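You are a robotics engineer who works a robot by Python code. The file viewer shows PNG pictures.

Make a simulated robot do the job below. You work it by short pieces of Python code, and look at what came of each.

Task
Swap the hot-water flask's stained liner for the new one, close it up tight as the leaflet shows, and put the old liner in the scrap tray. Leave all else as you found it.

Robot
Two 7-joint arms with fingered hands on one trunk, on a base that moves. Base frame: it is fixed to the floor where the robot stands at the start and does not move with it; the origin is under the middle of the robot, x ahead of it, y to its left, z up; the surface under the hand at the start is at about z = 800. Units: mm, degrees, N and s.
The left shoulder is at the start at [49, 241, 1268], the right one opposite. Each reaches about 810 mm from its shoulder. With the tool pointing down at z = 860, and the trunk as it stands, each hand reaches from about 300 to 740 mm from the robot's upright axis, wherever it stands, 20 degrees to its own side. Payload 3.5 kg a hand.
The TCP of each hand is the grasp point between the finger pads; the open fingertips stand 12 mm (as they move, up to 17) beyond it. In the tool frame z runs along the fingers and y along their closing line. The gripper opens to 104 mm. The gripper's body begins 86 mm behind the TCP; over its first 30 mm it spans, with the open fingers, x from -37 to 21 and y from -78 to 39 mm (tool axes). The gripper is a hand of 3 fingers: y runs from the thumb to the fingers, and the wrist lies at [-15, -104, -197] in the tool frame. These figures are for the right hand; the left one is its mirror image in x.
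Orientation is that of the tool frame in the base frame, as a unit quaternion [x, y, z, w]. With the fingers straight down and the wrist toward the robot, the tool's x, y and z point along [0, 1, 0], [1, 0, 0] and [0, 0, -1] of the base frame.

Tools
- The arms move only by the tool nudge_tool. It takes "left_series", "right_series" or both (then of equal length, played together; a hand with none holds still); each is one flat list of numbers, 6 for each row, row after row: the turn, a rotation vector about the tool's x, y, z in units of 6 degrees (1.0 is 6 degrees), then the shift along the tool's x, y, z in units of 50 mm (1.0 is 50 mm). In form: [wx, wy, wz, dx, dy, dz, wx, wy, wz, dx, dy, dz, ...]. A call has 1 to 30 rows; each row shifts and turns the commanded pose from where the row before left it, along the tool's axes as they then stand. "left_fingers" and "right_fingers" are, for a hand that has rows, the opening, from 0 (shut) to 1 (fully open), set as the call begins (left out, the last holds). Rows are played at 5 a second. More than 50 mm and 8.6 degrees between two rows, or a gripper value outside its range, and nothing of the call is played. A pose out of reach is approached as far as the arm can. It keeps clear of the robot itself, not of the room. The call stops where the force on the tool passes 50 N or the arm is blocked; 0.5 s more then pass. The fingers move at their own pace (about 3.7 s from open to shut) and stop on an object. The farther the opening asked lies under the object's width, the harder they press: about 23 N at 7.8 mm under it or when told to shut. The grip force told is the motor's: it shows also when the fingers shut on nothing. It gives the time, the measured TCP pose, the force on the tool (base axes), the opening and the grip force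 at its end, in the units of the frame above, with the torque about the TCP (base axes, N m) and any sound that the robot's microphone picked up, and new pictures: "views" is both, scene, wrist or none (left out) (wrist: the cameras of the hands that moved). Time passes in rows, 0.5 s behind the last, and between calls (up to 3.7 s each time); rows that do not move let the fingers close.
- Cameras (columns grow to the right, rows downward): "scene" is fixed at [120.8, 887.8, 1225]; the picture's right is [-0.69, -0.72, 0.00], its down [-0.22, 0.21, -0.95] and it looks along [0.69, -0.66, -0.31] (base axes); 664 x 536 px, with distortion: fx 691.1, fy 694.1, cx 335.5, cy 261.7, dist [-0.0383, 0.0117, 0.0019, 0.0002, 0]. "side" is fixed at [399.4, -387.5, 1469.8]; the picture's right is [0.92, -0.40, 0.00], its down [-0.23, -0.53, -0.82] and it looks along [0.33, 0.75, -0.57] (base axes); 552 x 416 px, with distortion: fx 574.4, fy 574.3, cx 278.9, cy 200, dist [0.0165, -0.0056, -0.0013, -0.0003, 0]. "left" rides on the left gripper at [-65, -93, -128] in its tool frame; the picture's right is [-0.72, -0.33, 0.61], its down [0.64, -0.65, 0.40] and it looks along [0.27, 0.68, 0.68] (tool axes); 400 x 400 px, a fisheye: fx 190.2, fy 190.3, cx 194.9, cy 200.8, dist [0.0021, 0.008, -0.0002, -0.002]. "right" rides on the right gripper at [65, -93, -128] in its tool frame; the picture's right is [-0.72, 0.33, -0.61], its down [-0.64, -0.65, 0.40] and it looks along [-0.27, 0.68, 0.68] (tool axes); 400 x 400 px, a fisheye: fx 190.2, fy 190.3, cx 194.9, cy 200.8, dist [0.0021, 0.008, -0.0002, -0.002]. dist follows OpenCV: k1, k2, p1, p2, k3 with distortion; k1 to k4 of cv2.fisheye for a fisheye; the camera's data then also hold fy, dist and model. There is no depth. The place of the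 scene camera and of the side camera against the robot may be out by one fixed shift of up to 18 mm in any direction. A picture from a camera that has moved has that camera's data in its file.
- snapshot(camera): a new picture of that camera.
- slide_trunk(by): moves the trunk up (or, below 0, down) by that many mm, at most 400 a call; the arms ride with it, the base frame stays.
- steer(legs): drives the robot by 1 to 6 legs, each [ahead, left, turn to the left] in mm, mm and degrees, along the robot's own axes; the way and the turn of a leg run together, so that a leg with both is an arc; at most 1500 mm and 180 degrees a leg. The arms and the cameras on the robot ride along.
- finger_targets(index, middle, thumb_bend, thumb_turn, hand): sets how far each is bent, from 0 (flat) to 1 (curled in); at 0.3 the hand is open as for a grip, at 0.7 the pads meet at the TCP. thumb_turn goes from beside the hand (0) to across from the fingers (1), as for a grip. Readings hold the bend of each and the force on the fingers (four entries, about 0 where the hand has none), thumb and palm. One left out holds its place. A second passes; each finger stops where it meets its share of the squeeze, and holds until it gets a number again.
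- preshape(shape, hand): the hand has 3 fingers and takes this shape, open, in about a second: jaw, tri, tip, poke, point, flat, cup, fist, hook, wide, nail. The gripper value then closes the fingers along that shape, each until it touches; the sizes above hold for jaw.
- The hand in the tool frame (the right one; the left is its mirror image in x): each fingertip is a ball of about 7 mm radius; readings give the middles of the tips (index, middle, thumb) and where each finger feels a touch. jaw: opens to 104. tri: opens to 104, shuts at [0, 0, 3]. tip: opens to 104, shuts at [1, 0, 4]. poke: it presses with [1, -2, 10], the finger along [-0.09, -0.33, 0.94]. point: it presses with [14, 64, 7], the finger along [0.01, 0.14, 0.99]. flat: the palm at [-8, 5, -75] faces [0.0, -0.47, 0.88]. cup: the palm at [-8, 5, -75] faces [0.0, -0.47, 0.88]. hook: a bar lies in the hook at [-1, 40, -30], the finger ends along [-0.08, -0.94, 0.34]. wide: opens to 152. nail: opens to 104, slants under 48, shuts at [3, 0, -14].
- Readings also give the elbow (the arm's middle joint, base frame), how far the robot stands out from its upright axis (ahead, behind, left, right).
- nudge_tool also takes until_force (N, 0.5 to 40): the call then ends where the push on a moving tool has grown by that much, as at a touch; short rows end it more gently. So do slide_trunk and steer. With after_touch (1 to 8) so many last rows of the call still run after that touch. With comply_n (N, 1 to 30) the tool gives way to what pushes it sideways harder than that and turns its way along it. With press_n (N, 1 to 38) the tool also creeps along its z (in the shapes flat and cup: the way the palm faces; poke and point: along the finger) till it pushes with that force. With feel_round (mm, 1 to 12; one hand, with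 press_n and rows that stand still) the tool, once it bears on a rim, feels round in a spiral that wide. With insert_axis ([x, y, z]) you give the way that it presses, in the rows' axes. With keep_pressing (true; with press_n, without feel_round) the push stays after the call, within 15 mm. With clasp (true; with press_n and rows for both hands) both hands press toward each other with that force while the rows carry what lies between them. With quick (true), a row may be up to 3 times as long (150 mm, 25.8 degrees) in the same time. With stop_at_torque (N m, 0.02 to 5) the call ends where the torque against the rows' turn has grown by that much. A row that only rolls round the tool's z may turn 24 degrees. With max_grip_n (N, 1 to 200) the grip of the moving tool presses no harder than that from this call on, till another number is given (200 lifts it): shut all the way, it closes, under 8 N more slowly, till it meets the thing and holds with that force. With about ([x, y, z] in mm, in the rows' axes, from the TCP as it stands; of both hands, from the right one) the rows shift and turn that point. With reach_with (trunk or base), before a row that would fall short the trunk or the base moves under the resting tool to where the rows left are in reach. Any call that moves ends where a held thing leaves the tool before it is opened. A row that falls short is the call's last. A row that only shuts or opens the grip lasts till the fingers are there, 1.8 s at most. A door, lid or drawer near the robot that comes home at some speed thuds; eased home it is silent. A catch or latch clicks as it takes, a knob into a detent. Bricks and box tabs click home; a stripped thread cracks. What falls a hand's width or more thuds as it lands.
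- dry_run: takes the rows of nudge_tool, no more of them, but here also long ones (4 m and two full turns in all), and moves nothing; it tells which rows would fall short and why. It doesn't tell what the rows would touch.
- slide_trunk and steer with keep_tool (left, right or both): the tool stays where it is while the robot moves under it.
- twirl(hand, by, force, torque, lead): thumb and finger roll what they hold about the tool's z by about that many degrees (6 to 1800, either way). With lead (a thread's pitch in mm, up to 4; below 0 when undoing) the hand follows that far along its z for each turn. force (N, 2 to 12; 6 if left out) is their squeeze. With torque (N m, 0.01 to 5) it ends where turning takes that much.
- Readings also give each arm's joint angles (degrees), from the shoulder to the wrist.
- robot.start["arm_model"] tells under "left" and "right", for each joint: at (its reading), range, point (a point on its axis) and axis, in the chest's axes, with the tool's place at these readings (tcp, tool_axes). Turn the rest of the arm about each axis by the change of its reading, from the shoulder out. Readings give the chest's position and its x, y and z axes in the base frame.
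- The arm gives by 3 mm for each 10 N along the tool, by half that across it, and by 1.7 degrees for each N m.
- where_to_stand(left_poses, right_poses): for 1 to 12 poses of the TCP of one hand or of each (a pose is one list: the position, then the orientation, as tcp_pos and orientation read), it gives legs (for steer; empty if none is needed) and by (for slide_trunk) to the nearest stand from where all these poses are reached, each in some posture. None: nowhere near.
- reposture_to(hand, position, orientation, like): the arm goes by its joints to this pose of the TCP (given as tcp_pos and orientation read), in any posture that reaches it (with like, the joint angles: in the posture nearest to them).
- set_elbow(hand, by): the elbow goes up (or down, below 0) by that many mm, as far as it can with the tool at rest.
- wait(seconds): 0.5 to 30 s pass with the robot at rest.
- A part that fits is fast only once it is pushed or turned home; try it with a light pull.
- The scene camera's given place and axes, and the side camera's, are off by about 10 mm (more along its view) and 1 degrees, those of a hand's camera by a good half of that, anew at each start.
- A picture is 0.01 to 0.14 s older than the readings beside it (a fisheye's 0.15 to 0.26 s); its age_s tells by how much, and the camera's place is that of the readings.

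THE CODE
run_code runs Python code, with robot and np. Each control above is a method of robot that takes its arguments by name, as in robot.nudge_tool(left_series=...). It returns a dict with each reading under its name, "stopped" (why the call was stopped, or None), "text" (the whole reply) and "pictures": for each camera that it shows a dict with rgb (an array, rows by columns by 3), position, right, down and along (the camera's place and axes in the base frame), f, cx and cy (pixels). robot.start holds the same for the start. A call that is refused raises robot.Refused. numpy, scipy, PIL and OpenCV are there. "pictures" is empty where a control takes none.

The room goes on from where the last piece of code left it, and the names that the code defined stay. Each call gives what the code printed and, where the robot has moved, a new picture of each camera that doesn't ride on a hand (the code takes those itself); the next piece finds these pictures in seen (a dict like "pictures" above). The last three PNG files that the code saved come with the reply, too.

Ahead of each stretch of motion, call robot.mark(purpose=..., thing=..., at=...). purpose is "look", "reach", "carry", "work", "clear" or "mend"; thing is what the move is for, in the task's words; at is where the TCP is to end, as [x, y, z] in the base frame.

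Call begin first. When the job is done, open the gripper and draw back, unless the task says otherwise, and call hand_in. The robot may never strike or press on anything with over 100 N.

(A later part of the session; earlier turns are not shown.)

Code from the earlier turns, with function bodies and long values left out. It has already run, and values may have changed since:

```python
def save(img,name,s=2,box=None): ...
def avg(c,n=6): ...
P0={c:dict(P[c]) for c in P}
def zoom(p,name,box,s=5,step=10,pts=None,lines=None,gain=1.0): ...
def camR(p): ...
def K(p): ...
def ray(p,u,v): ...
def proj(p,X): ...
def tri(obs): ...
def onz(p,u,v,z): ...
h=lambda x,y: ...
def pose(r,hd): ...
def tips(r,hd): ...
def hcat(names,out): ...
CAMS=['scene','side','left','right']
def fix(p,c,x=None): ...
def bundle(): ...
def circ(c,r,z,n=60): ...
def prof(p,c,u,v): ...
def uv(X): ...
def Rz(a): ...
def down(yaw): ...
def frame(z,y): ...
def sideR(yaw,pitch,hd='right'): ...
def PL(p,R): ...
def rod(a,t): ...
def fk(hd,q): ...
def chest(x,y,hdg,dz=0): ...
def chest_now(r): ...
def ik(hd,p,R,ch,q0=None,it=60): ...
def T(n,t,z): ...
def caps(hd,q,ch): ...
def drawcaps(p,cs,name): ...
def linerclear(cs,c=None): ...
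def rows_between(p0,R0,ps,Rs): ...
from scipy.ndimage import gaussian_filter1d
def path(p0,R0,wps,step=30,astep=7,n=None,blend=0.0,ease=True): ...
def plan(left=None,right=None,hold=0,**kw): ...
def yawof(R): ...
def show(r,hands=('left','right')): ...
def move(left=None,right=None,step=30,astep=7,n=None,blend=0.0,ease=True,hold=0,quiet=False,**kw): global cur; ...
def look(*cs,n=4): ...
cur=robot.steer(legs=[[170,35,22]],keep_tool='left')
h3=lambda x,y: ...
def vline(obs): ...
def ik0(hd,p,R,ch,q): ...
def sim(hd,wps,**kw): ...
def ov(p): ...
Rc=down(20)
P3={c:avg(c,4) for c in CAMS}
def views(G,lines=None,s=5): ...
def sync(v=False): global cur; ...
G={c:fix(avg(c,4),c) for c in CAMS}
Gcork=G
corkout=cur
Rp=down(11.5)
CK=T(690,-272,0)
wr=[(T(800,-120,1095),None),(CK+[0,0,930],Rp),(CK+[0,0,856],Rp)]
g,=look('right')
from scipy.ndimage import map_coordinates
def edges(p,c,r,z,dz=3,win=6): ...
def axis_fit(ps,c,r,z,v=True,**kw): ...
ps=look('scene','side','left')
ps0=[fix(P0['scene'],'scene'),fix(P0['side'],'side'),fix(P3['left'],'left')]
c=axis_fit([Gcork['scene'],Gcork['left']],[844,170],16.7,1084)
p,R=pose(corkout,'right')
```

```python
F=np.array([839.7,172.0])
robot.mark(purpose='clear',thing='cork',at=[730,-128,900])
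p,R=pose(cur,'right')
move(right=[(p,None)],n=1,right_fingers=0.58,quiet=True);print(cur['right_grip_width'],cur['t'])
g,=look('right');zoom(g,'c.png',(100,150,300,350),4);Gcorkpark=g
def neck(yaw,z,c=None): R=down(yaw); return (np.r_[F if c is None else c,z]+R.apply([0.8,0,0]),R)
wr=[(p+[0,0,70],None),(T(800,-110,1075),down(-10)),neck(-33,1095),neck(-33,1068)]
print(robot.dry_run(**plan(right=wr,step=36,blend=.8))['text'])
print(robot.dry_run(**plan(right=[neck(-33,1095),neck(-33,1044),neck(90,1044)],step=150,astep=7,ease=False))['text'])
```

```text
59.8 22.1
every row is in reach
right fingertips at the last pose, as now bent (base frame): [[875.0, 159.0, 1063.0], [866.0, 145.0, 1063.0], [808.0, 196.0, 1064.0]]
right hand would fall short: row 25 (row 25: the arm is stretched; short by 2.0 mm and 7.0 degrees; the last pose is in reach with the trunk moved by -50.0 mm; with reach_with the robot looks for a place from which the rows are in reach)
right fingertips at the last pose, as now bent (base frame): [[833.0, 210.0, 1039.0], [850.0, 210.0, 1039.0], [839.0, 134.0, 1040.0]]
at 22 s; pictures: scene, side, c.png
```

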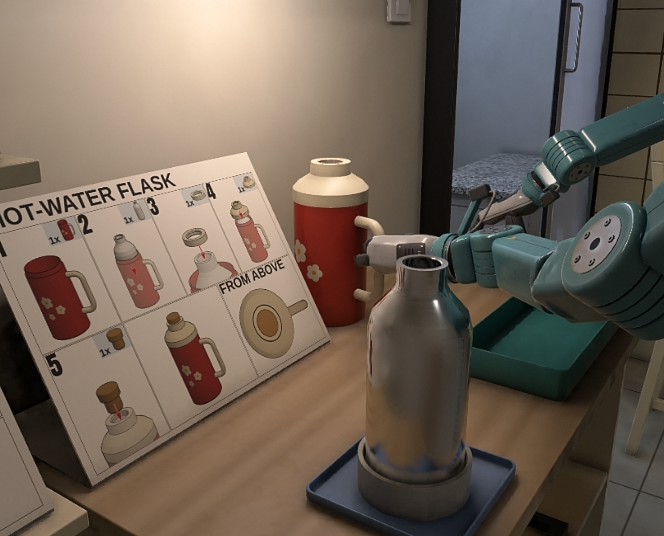

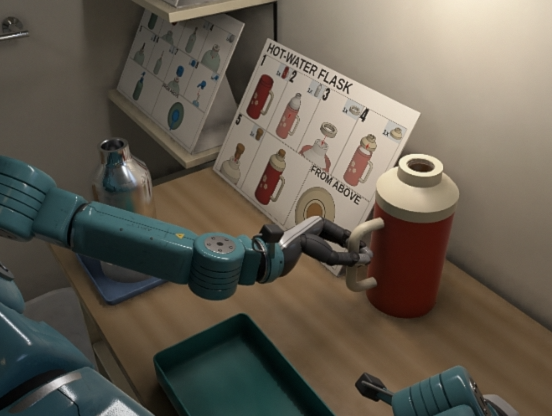

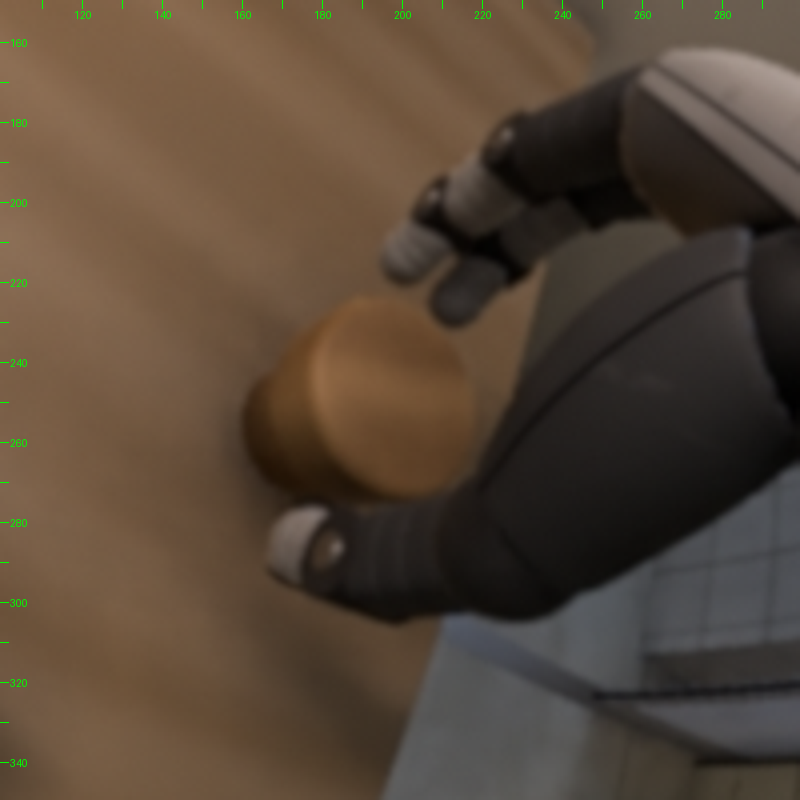

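```python
robot.mark(purpose='reach',thing='flask shoulder',at=[840,172,1044])
sync()
wr=[(p+[0,0,70],None),(T(800,-120,1075),down(-10)),neck(-35,1098),neck(-35,1068)]
move(right=wr,step=36,blend=.7,right_fingers=0.76)
sync(True)
move(right=[neck(-35,1044)],step=10)
sync(True)
G={c:fix(avg(c,4),c) for c in CAMS};views(G,ov)
```

```text
t 25.6 stopped: None {'left_touch': [[-3.5, 11.4, -17.0], None, None], "right joints allow a turn about the tool's z of": [0.0, -110.0]}
  right [ 839.5  170.7 1067.8] z [-0.005, 0.004, -1.0] yaw -35.1 F [ 0.2  0.1 -0.1] T [-0.01  0.01 -0.02] w 79.4 g 0.1 [0.  0.  0.1 0.  0.  0.1]
     q [ 87.4  -3.2 -62.   29.8  24.8 -93.9  83.1] el [ 553.2   13.8 1244.3] tips [[5.5, 45.6, 3.9], [-11.5, 45.4, 3.4], [0.0, -47.0, 3.0]]
settled left [753.07 155.93 920.81] [-0.53  1.03 -1.49] [0.799, -0.515, -0.309]
settled right [ 841.45  170.76 1068.48] [1.95 0.06 0.68] [-0.004, 0.001, -1.0]
t 26.7 stopped: None {'left_touch': [[-3.3, 11.5, -17.2], None, None], "right joints allow a turn about the tool's z of": [0.0, -110.0]}
  right [ 838.8  171.6 1042.8] z [-0.002, 0.004, -1.0] yaw -35.1 F [ 0.2 -1.  -0.4] T [0.05 0.02 0.  ] w 79.4 g 0.0 [0. 0. 0. 0. 0. 0.]
     q [ 86.9  -3.6 -69.3  27.8  30.9 -90.3  85.8] el [ 554.2   20.1 1236.4] tips [[5.5, 45.6, 3.9], [-11.5, 45.4, 3.4], [0.0, -47.0, 3.0]]
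settled left [752.98 155.87 920.82] [-0.42  1.07 -1.48] [0.799, -0.515, -0.309]
settled right [ 840.27  172.21 1043.62] [1.47 0.61 0.82] [-0.002, 0.001, -1.0]
at 27 s; pictures: scene, side, a.png, b.png
```

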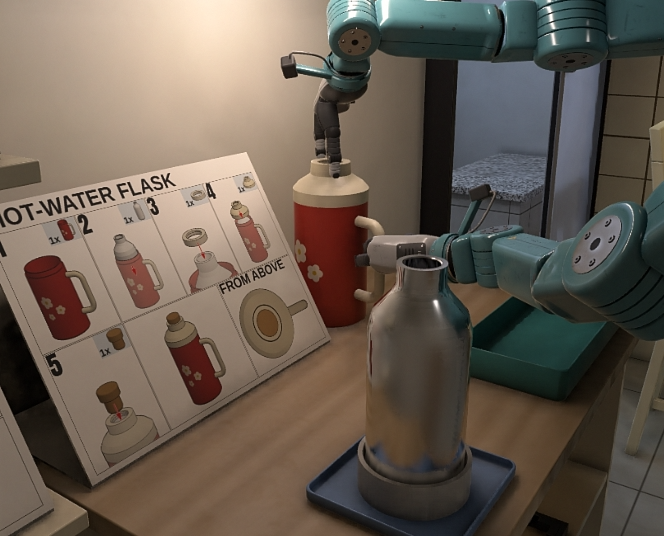

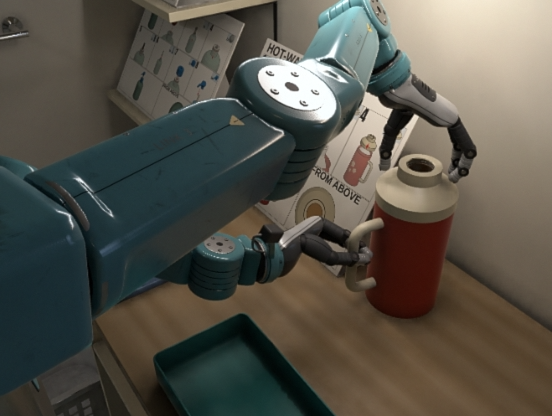

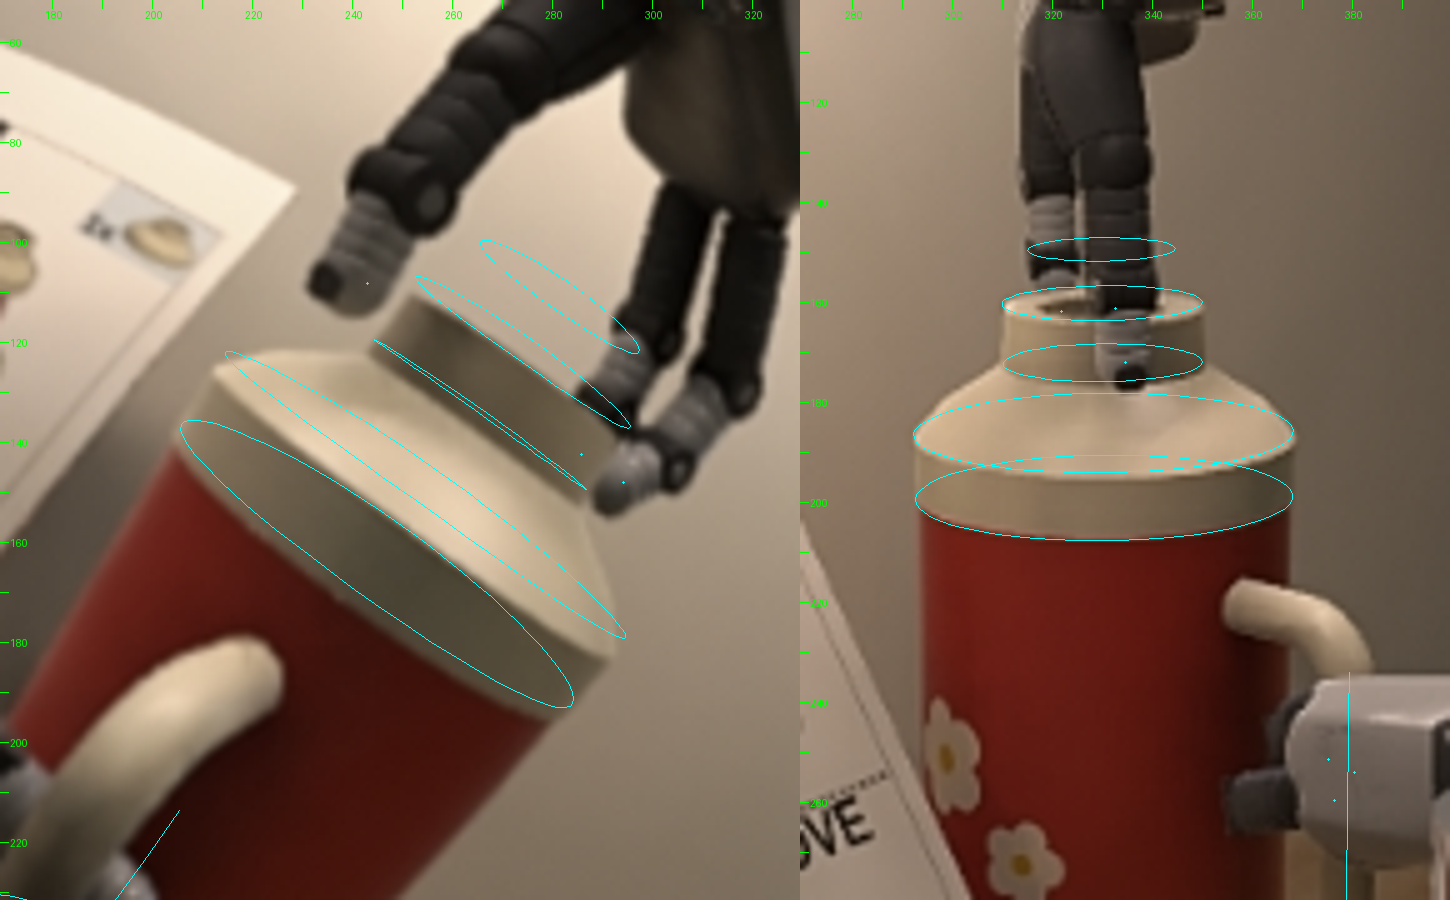

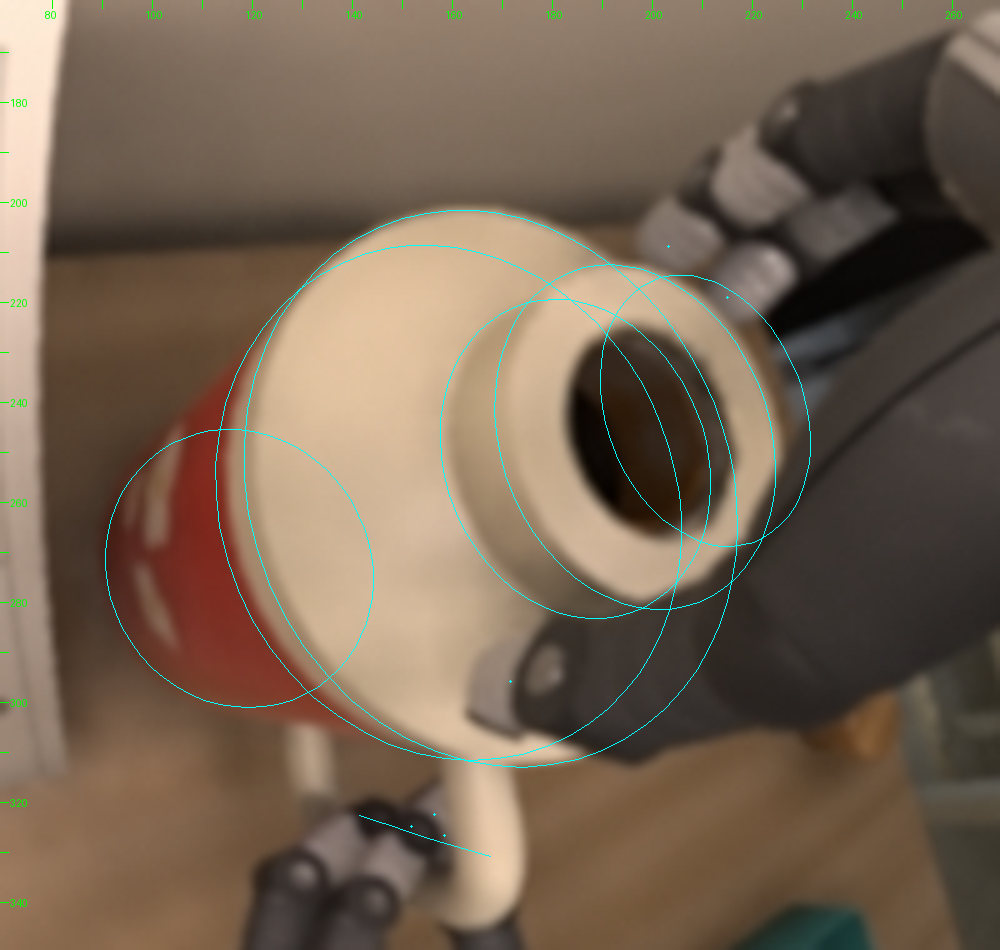

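```python
def grip(hd,v,n=1,quiet=False,**kw):
    global cur
    cur=robot.nudge_tool(**{hd+'_series':[0.0]*6*n,hd+'_fingers':v},**kw)
    if not quiet: show(cur)
grip('right',0)
sync(True)
def turn(deg,n,dz=0,about=(-2,0,0),**kw):
    # deg>0: anticlockwise seen from above; dz up in mm
    global cur
    cur=robot.nudge_tool(right_series=[0,0,-deg/n/6,0,0,-dz/n/50]*n,about=list(about),**kw);show(cur)
robot.mark(purpose='work',thing='flask shoulder',at=[840,172,1045])
turn(24,6,stop_at_torque=2.0)
G={c:fix(avg(c,4),c) for c in CAMS};views(G,ov)
```

```text
t 28.6 stopped: None {'left_mean force': [0.07, -0.11, 1.68], 'left_touch': [[-2.6, 11.1, -16.2], None, None], 'right_mean force': [0.44, -0.46, 0.13], 'right_touch': [[6.2, 30.6, 4.2], [-8.6, 29.7, 5.3], [0.7, -29.3, 3.1]], "right joints allow a turn about the tool's z of": [0.0, -110.0]}
  left [753.4 154.8 922.2] z [0.799, -0.516, -0.309] yaw 57.1 F [ 0.4 -0.1  2.1] T [-0.02  0.02  0.  ] w 2.2 g 23.7 [5.4 0.  0.  0.1 0.2 0. ]
     q [ 42.4  -6.7 -70.   57.3 -46.5 -41.8 168.2] el [ 308.4  320.9 1037.6] tips [[-2.0, 5.1, 3.0], [10.3, 4.4, 1.4], [2.3, -1.9, 0.0]]
  right [ 838.7  172.  1042.3] z [0.004, -0.003, -1.0] yaw -34.9 F [ 0.8 -1.3 -0.7] T [-0.07 -0.02  0.03] w 50.8 g 23.2 [13.8 10.3  0.   0.1 22.3  0. ]
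     q [ 86.7  -3.6 -69.5  28.1  30.5 -90.4  86.1] el [ 553.8   19.3 1237.6] tips [[5.7, 33.6, 4.5], [-10.6, 33.2, 4.9], [0.2, -33.5, 2.7]]
settled left [752.98 155.99 920.73] [-0.42  1.19 -1.47] [0.8, -0.515, -0.309]
settled right [ 839.1   174.18 1043.53] [0.4  2.18 1.23] [0.004, -0.006, -1.0]
t 30.3 stopped: None {'left_touch': [[-2.8, 9.2, -17.2], None, [1.1, -6.2, -19.1]], 'right_touch': [[5.0, 28.4, 3.5], [-10.0, 28.3, 5.8], [2.8, -30.8, 2.1]], "right joints allow a turn about the tool's z of": [20.0, -90.0]}
  left [753.2 152.1 923.1] z [0.798, -0.519, -0.308] yaw 57.0 F [ 0.5 -3.5  1.4] T [0.02 0.03 0.06] w 1.7 g 23.2 [4.2 0.1 0.  0.  0.7 0. ]
     q [ 42.5  -6.9 -70.   57.2 -46.5 -41.9 168.1] el [ 307.4  320.1 1040.3] tips [[-2.0, 5.1, 3.0], [11.3, 3.8, 0.5], [2.1, -3.4, 0.2]]
  right [ 838.4  174.9 1042.8] z [0.003, -0.0, -1.0] yaw -11.8 F [0.  3.2 0.5] T [-0.05  0.   -0.37] w 48.9 g 23.1 [12.4 11.   0.1  0.  23.9  0. ]
     q [ 83.   10.8 -70.6  54.2  34.8 -86.1  73.5] el [ 581.8  -53.6 1217.9] tips [[6.1, 33.5, 4.2], [-11.4, 31.7, 4.6], [3.3, -34.4, 3.5]]
at 30 s; pictures: scene, side, a.png, b.png
```

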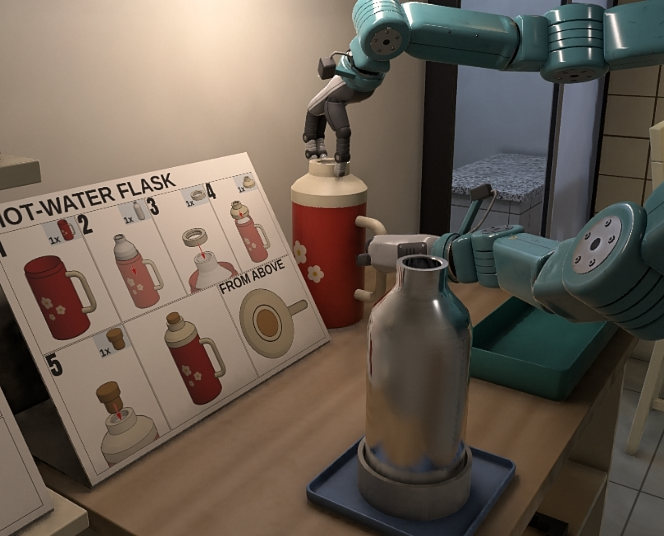

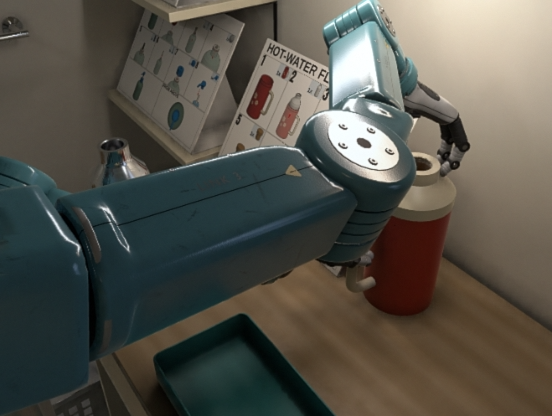

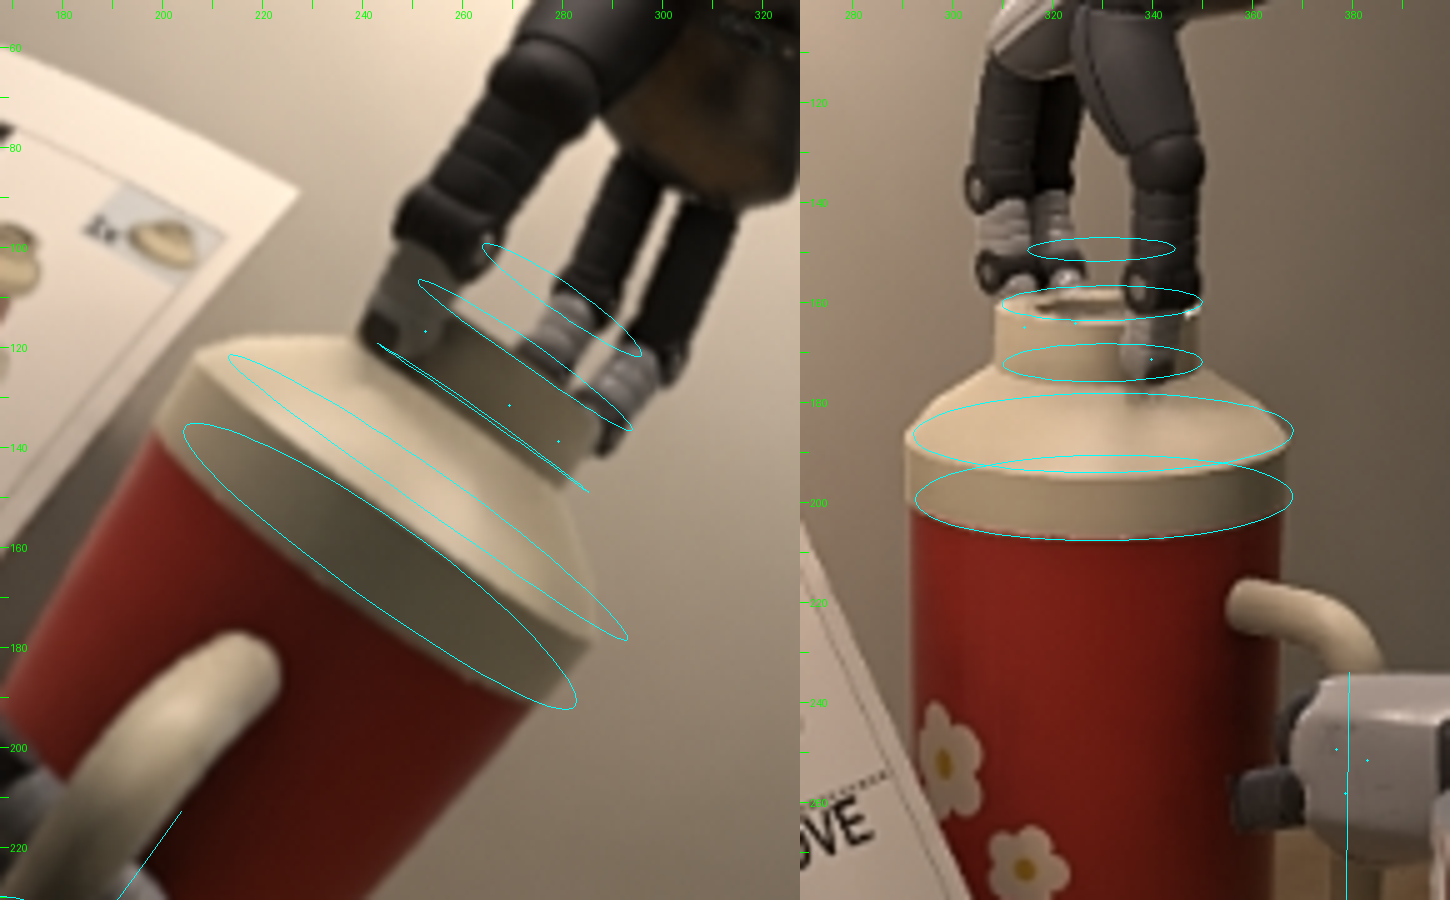

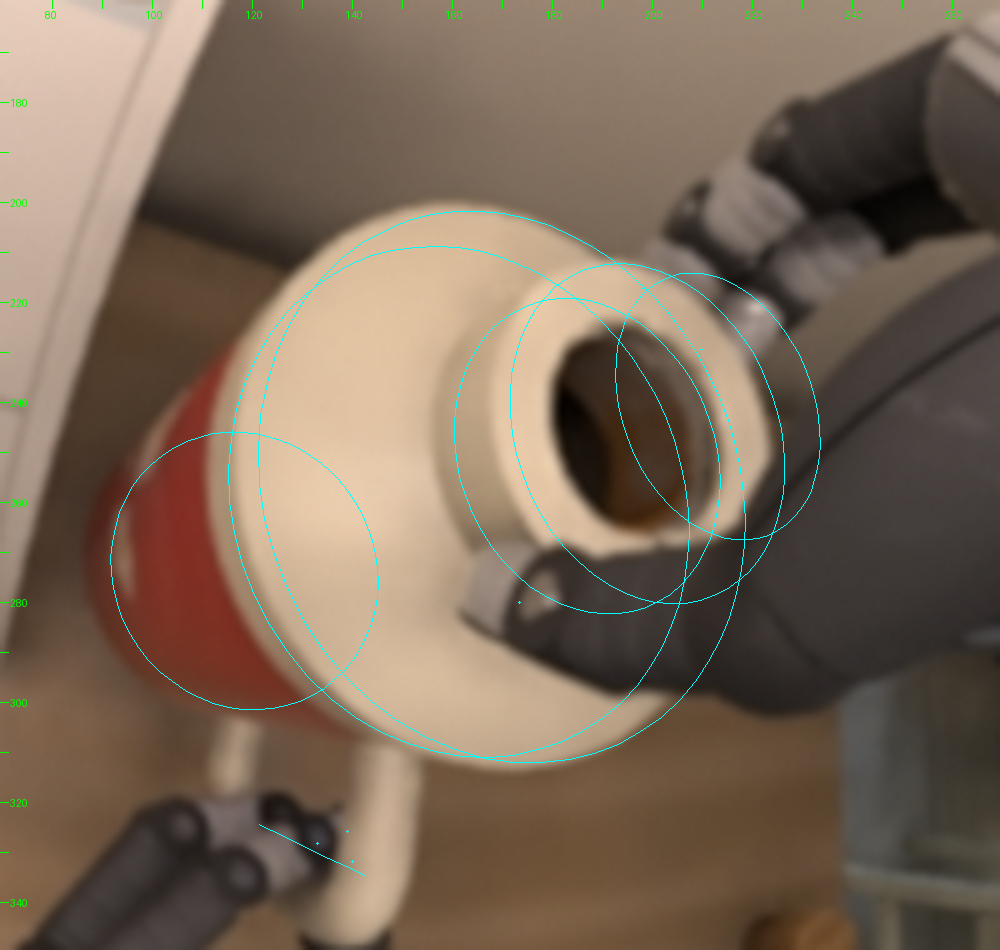

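```python
turn(36,6,dz=0.4,about=(1,0,0),stop_at_torque=1.5)
sync(True)
G={c:fix(avg(c,4),c) for c in CAMS};views(G,ov)
```

```text
t 32.0 stopped: None {'left_touch': [[-11.1, 10.4, -21.2], None, [-0.2, -1.0, -8.5]], 'right_touch': [[7.2, 28.6, 3.4], [-9.2, 27.6, 4.0], [-0.5, -30.8, 3.2]], "right joints allow a turn about the tool's z of": [60.0, -50.0]}
  left [753.3 155.3 920.8] z [0.799, -0.516, -0.31] yaw 57.3 F [2.2 0.3 0.1] T [-0.19  0.17 -0.03] w 0.5 g 23.3 [13.1  0.1  0.   0.1 19.5  0. ]
     q [ 42.5  -6.7 -69.9  57.2 -46.  -41.6 168. ] el [ 310.8  320.9 1038.3] tips [[-10.1, 2.7, 3.0], [10.9, 1.5, 1.8], [-0.4, 0.4, -1.0]]
  right [ 839.4  175.  1044. ] z [0.002, 0.003, -1.0] yaw 25.0 F [-2.5  0.9  0.6] T [ 0.06 -0.04  0.04] w 49.0 g 23.3 [13.3  7.8  0.   0.  22.4  0.1]
     q [ 80.9  22.  -68.5  64.   49.1 -68.3  38.3] el [ 590.8 -109.1 1208.5] tips [[7.5, 31.6, 4.4], [-10.9, 32.2, 4.4], [-1.1, -35.8, 2.8]]
settled left [753.65 156.33 919.88] [ 0.35  1.03 -0.92] [0.798, -0.517, -0.31]
settled right [ 839.83  173.6  1044.18] [ 0.43 -1.4   0.18] [0.003, 0.003, -1.0]
at 32 s; pictures: scene, side, a.png, b.png
```

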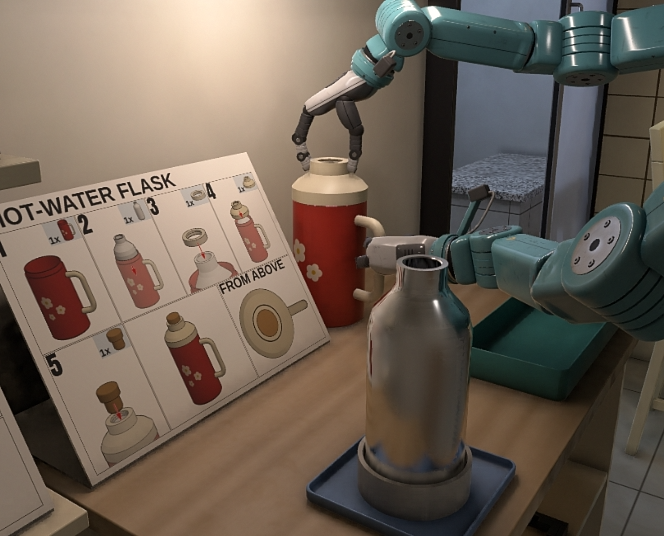

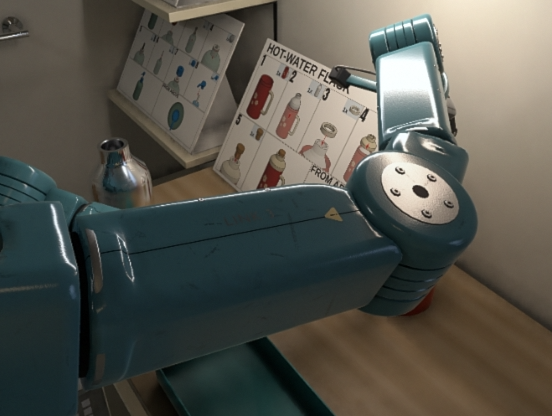

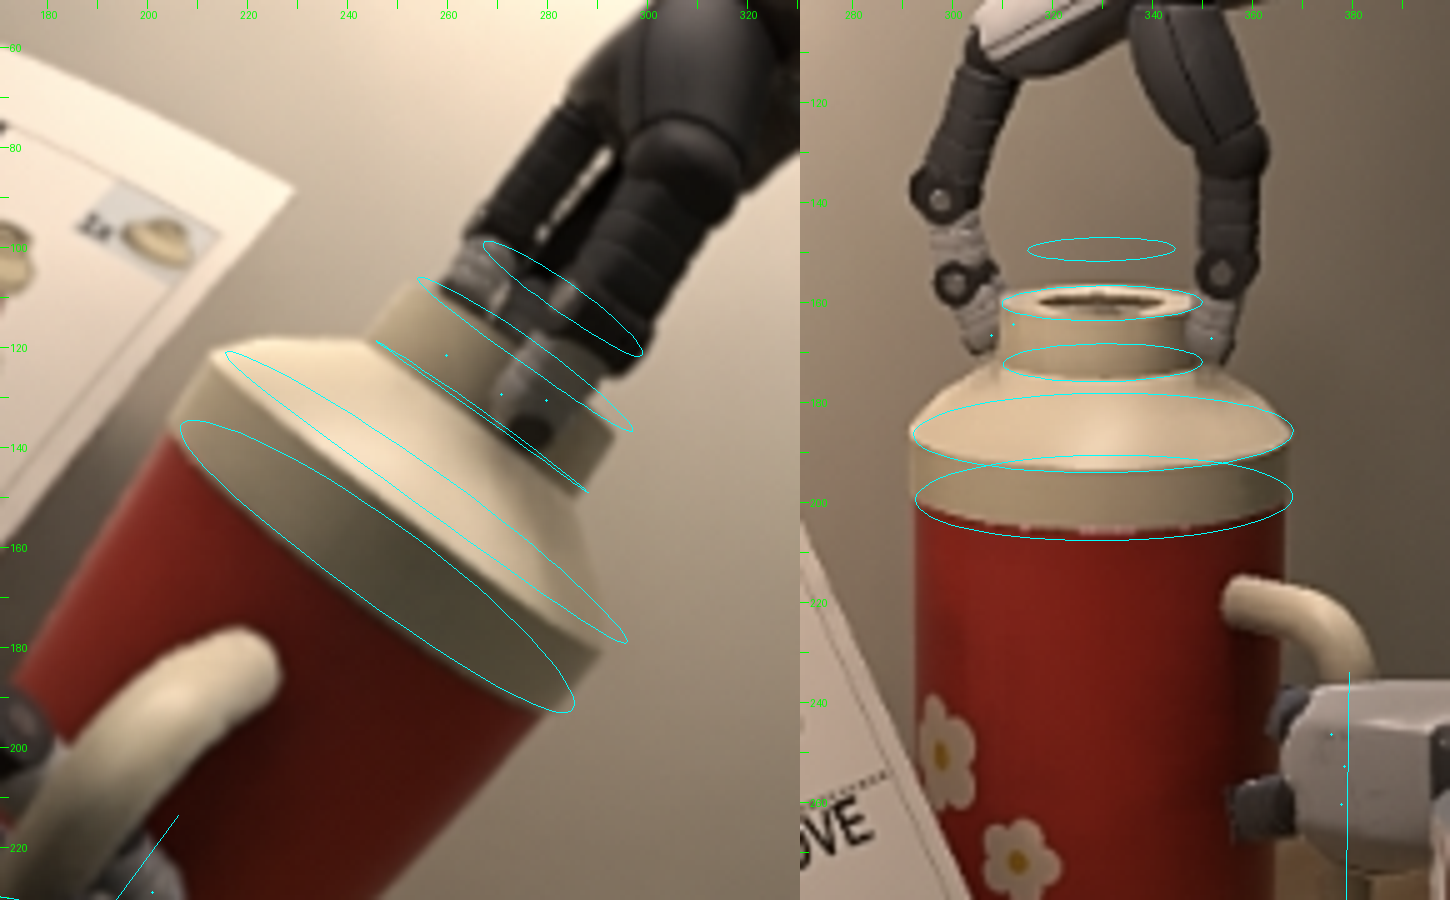

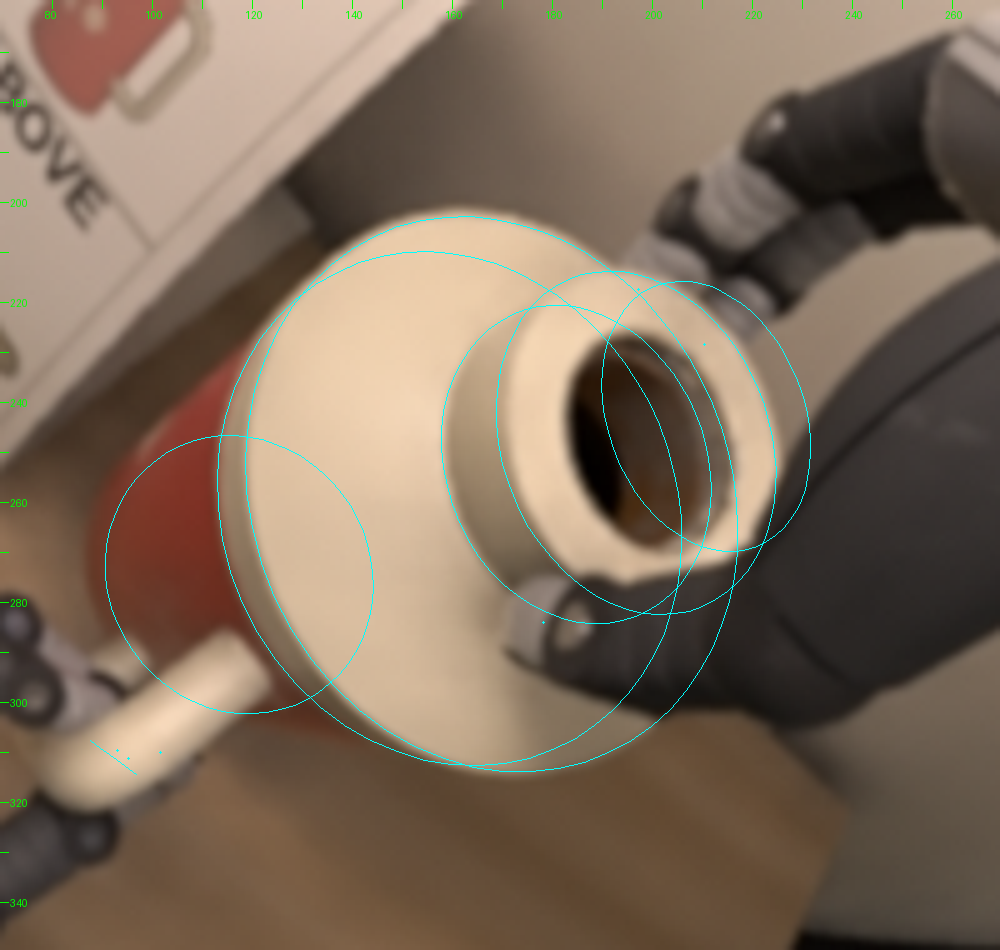

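```python
turn(50,5,dz=2.0,about=(-1.5,-1,0),stop_at_torque=1.0)
sync(True)
G={c:fix(avg(c,4),c) for c in CAMS};views(G,ov)
```

```text
t 33.6 stopped: None {'left_touch': [[-12.8, 10.3, -22.1], None, [1.0, -0.2, -8.0]], 'right_touch': [[6.2, 28.7, 3.7], [-9.0, 29.2, 5.1], [0.6, -31.1, 3.4]], "right joints allow a turn about the tool's z of": [110.0, 0.0]}
  left [752.9 154.9 921.3] z [0.799, -0.516, -0.308] yaw 57.2 F [1.4 0.5 0.5] T [-0.22  0.18 -0.03] w 0.1 g 22.9 [18.4  0.   0.1  0.  24.5  0.1]
     q [ 42.4  -6.6 -69.9  57.5 -46.1 -41.7 168. ] el [ 310.8  320.9 1038.3] tips [[-9.8, 3.7, 4.0], [10.8, 1.4, 1.6], [-0.1, 0.8, -0.8]]
  right [ 838.5  175.8 1044. ] z [0.002, 0.002, -1.0] yaw 74.7 F [-1.4  0.5 -0.2] T [ 0.13 -0.04 -0.05] w 48.8 g 23.5 [14.2  8.7  0.   0.1 22.1  0. ]
     q [ 83.   15.6 -57.6  35.6  82.9 -67.6 -40.7] el [ 589.7  -79.8 1221.1] tips [[6.6, 32.2, 3.3], [-11.8, 31.7, 3.2], [1.4, -35.6, 2.9]]
settled left [753.05 156.08 921.18] [ 0.15  1.18 -0.12] [0.798, -0.518, -0.308]
settled right [ 838.05  174.06 1045.12] [-0.45 -1.74  1.12] [0.002, 0.002, -1.0]
at 34 s; pictures: scene, side, a.png, b.png
```

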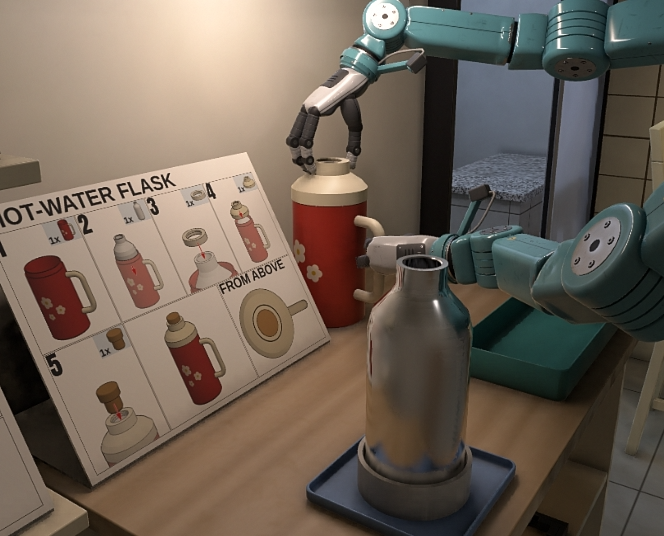

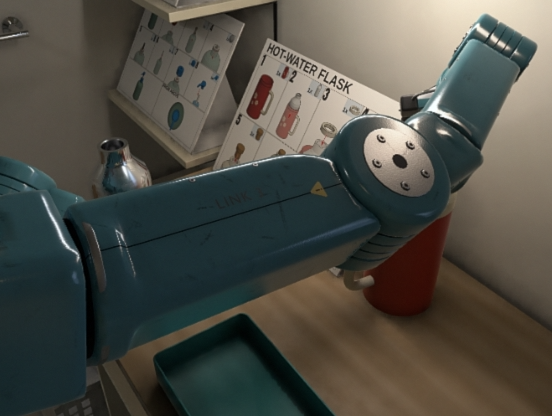

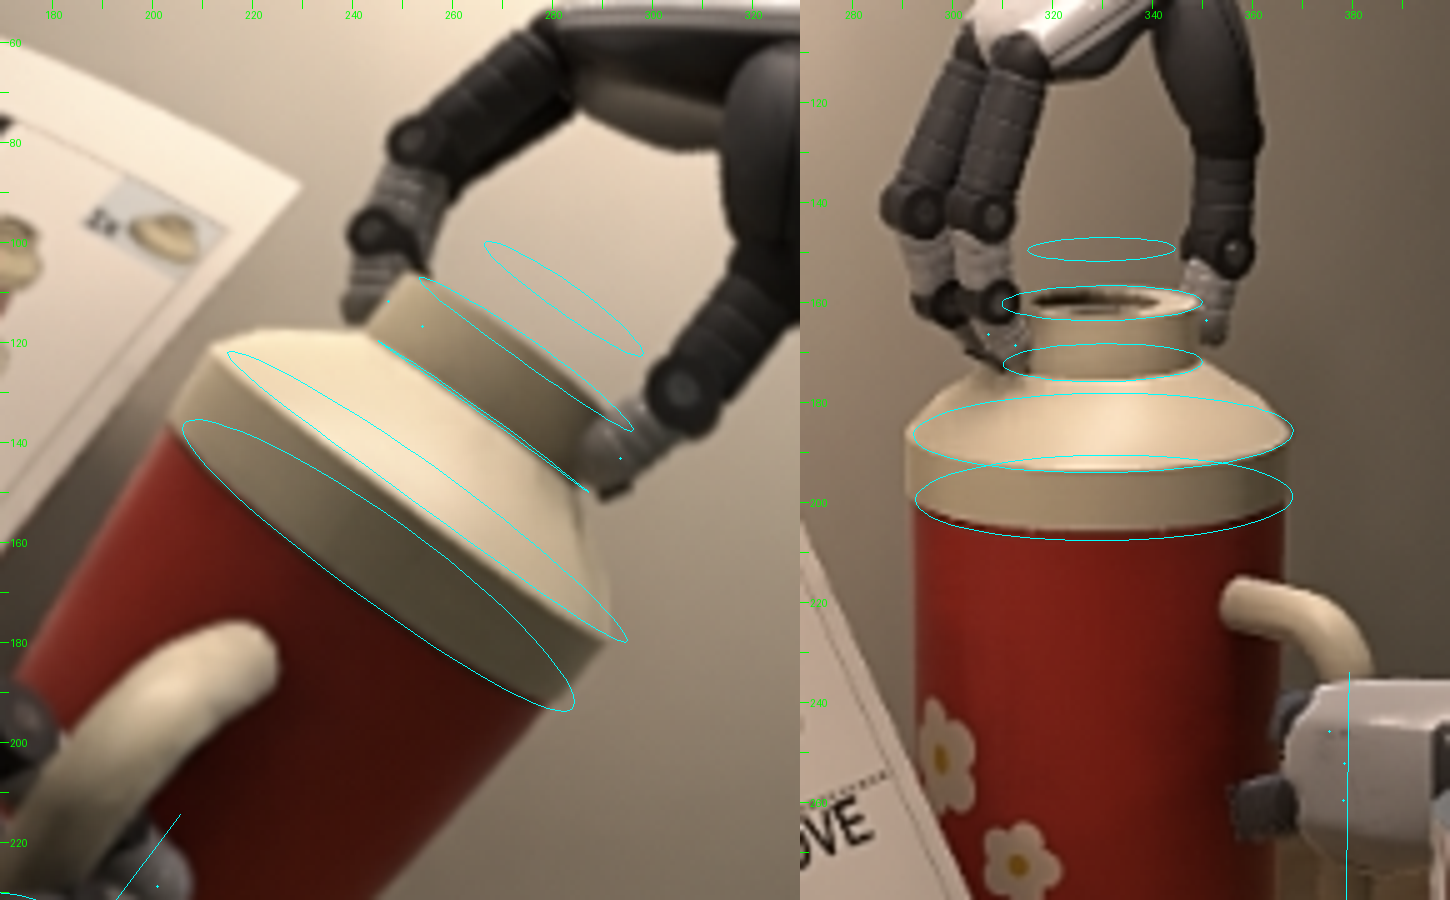

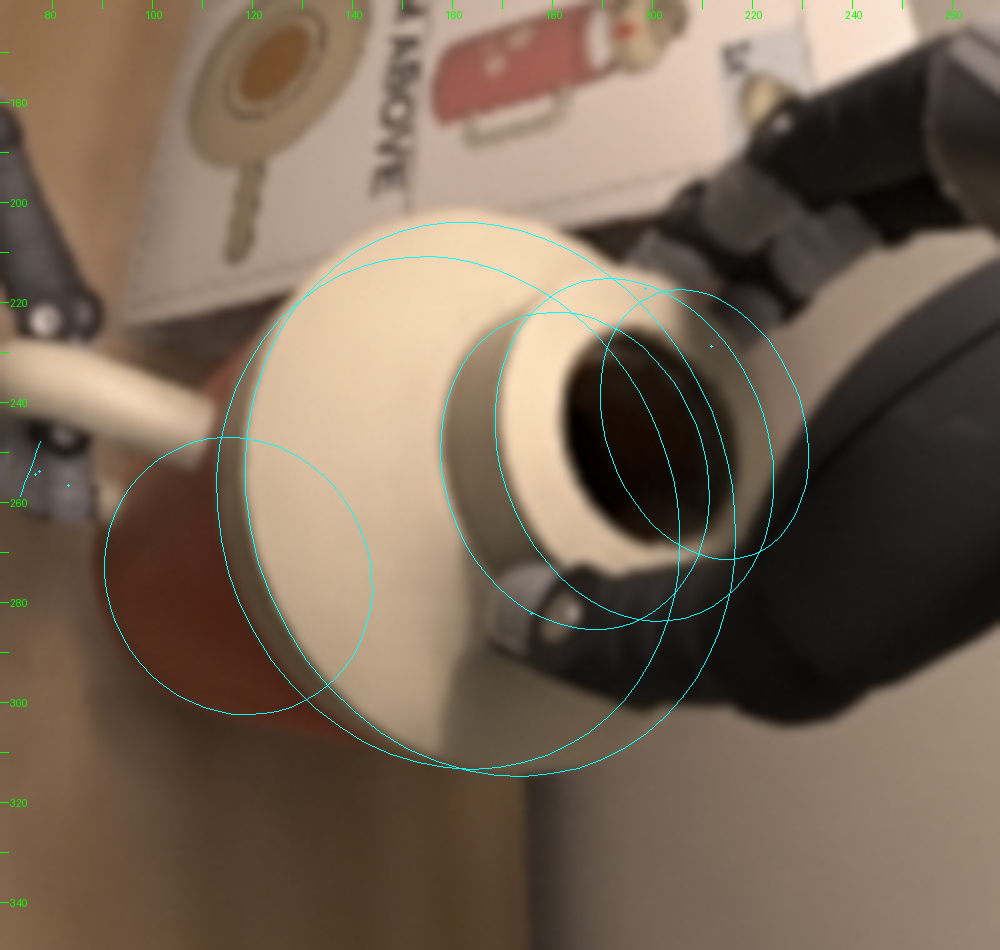

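```python
p,R=pose(cur,'right')
move(right=[(p+[0,0,7],None)],n=6,ease=False,until_force=3.0,quiet=True);show(cur)
sync(True)
G={c:fix(avg(c,4),c) for c in CAMS};views(G,ov)
```

```text
t 34.9 stopped: stopped in row 4 (right hand): the force on the tool changed by as much as was asked; the commanded pose now lies on the row's line, as far along as the tool got {'left_touch': [[-6.1, 11.6, -22.0], None, [1.1, -2.6, -21.6]], 'right_touch': [[5.7, 28.8, 4.9], [-9.3, 29.6, 5.0], [0.6, -31.1, 3.0]], "right joints allow a turn about the tool's z of": [110.0, 0.0], 'stopped in row 4 (right hand)': "the force on the tool changed by as much as was asked; the commanded pose now lies on the row's line, as far along as the tool got"}
  left [754.3 156.5 921.2] z [0.797, -0.52, -0.308] yaw 57.1 F [ 0.7 -0.8  2.1] T [ 0.04  0.06 -0.05] w 0.1 g 23.1 [7.8 0.1 0.  0.  4.3 0. ]
     q [ 42.6  -6.7 -69.7  57.5 -45.4 -41.5 167.6] el [ 309.4  319.1 1038.8] tips [[-3.7, 5.6, 4.3], [10.8, 1.4, 1.6], [1.8, 1.9, -1.3]]
  right [ 837.9  175.8 1044.1] z [0.003, 0.006, -1.0] yaw 74.6 F [-1.4  2.3 -2.8] T [ 0.1  -0.03 -0.08] w 48.7 g 23.7 [14.6  8.7  0.   0.  21.4  0. ]
     q [ 82.7  15.9 -57.4  36.3  82.7 -67.3 -40.4] el [ 588.8  -78.7 1220.6] tips [[6.6, 32.2, 3.3], [-11.7, 31.8, 4.8], [1.4, -35.6, 2.9]]
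settled left [753.52 156.25 921.08] [-0.78 -0.25 -0.12] [0.797, -0.52, -0.308]
settled right [ 837.2   175.98 1044.62] [-0.7   0.18  0.52] [0.005, 0.007, -1.0]
at 35 s; pictures: scene, side, a.png, b.png
```

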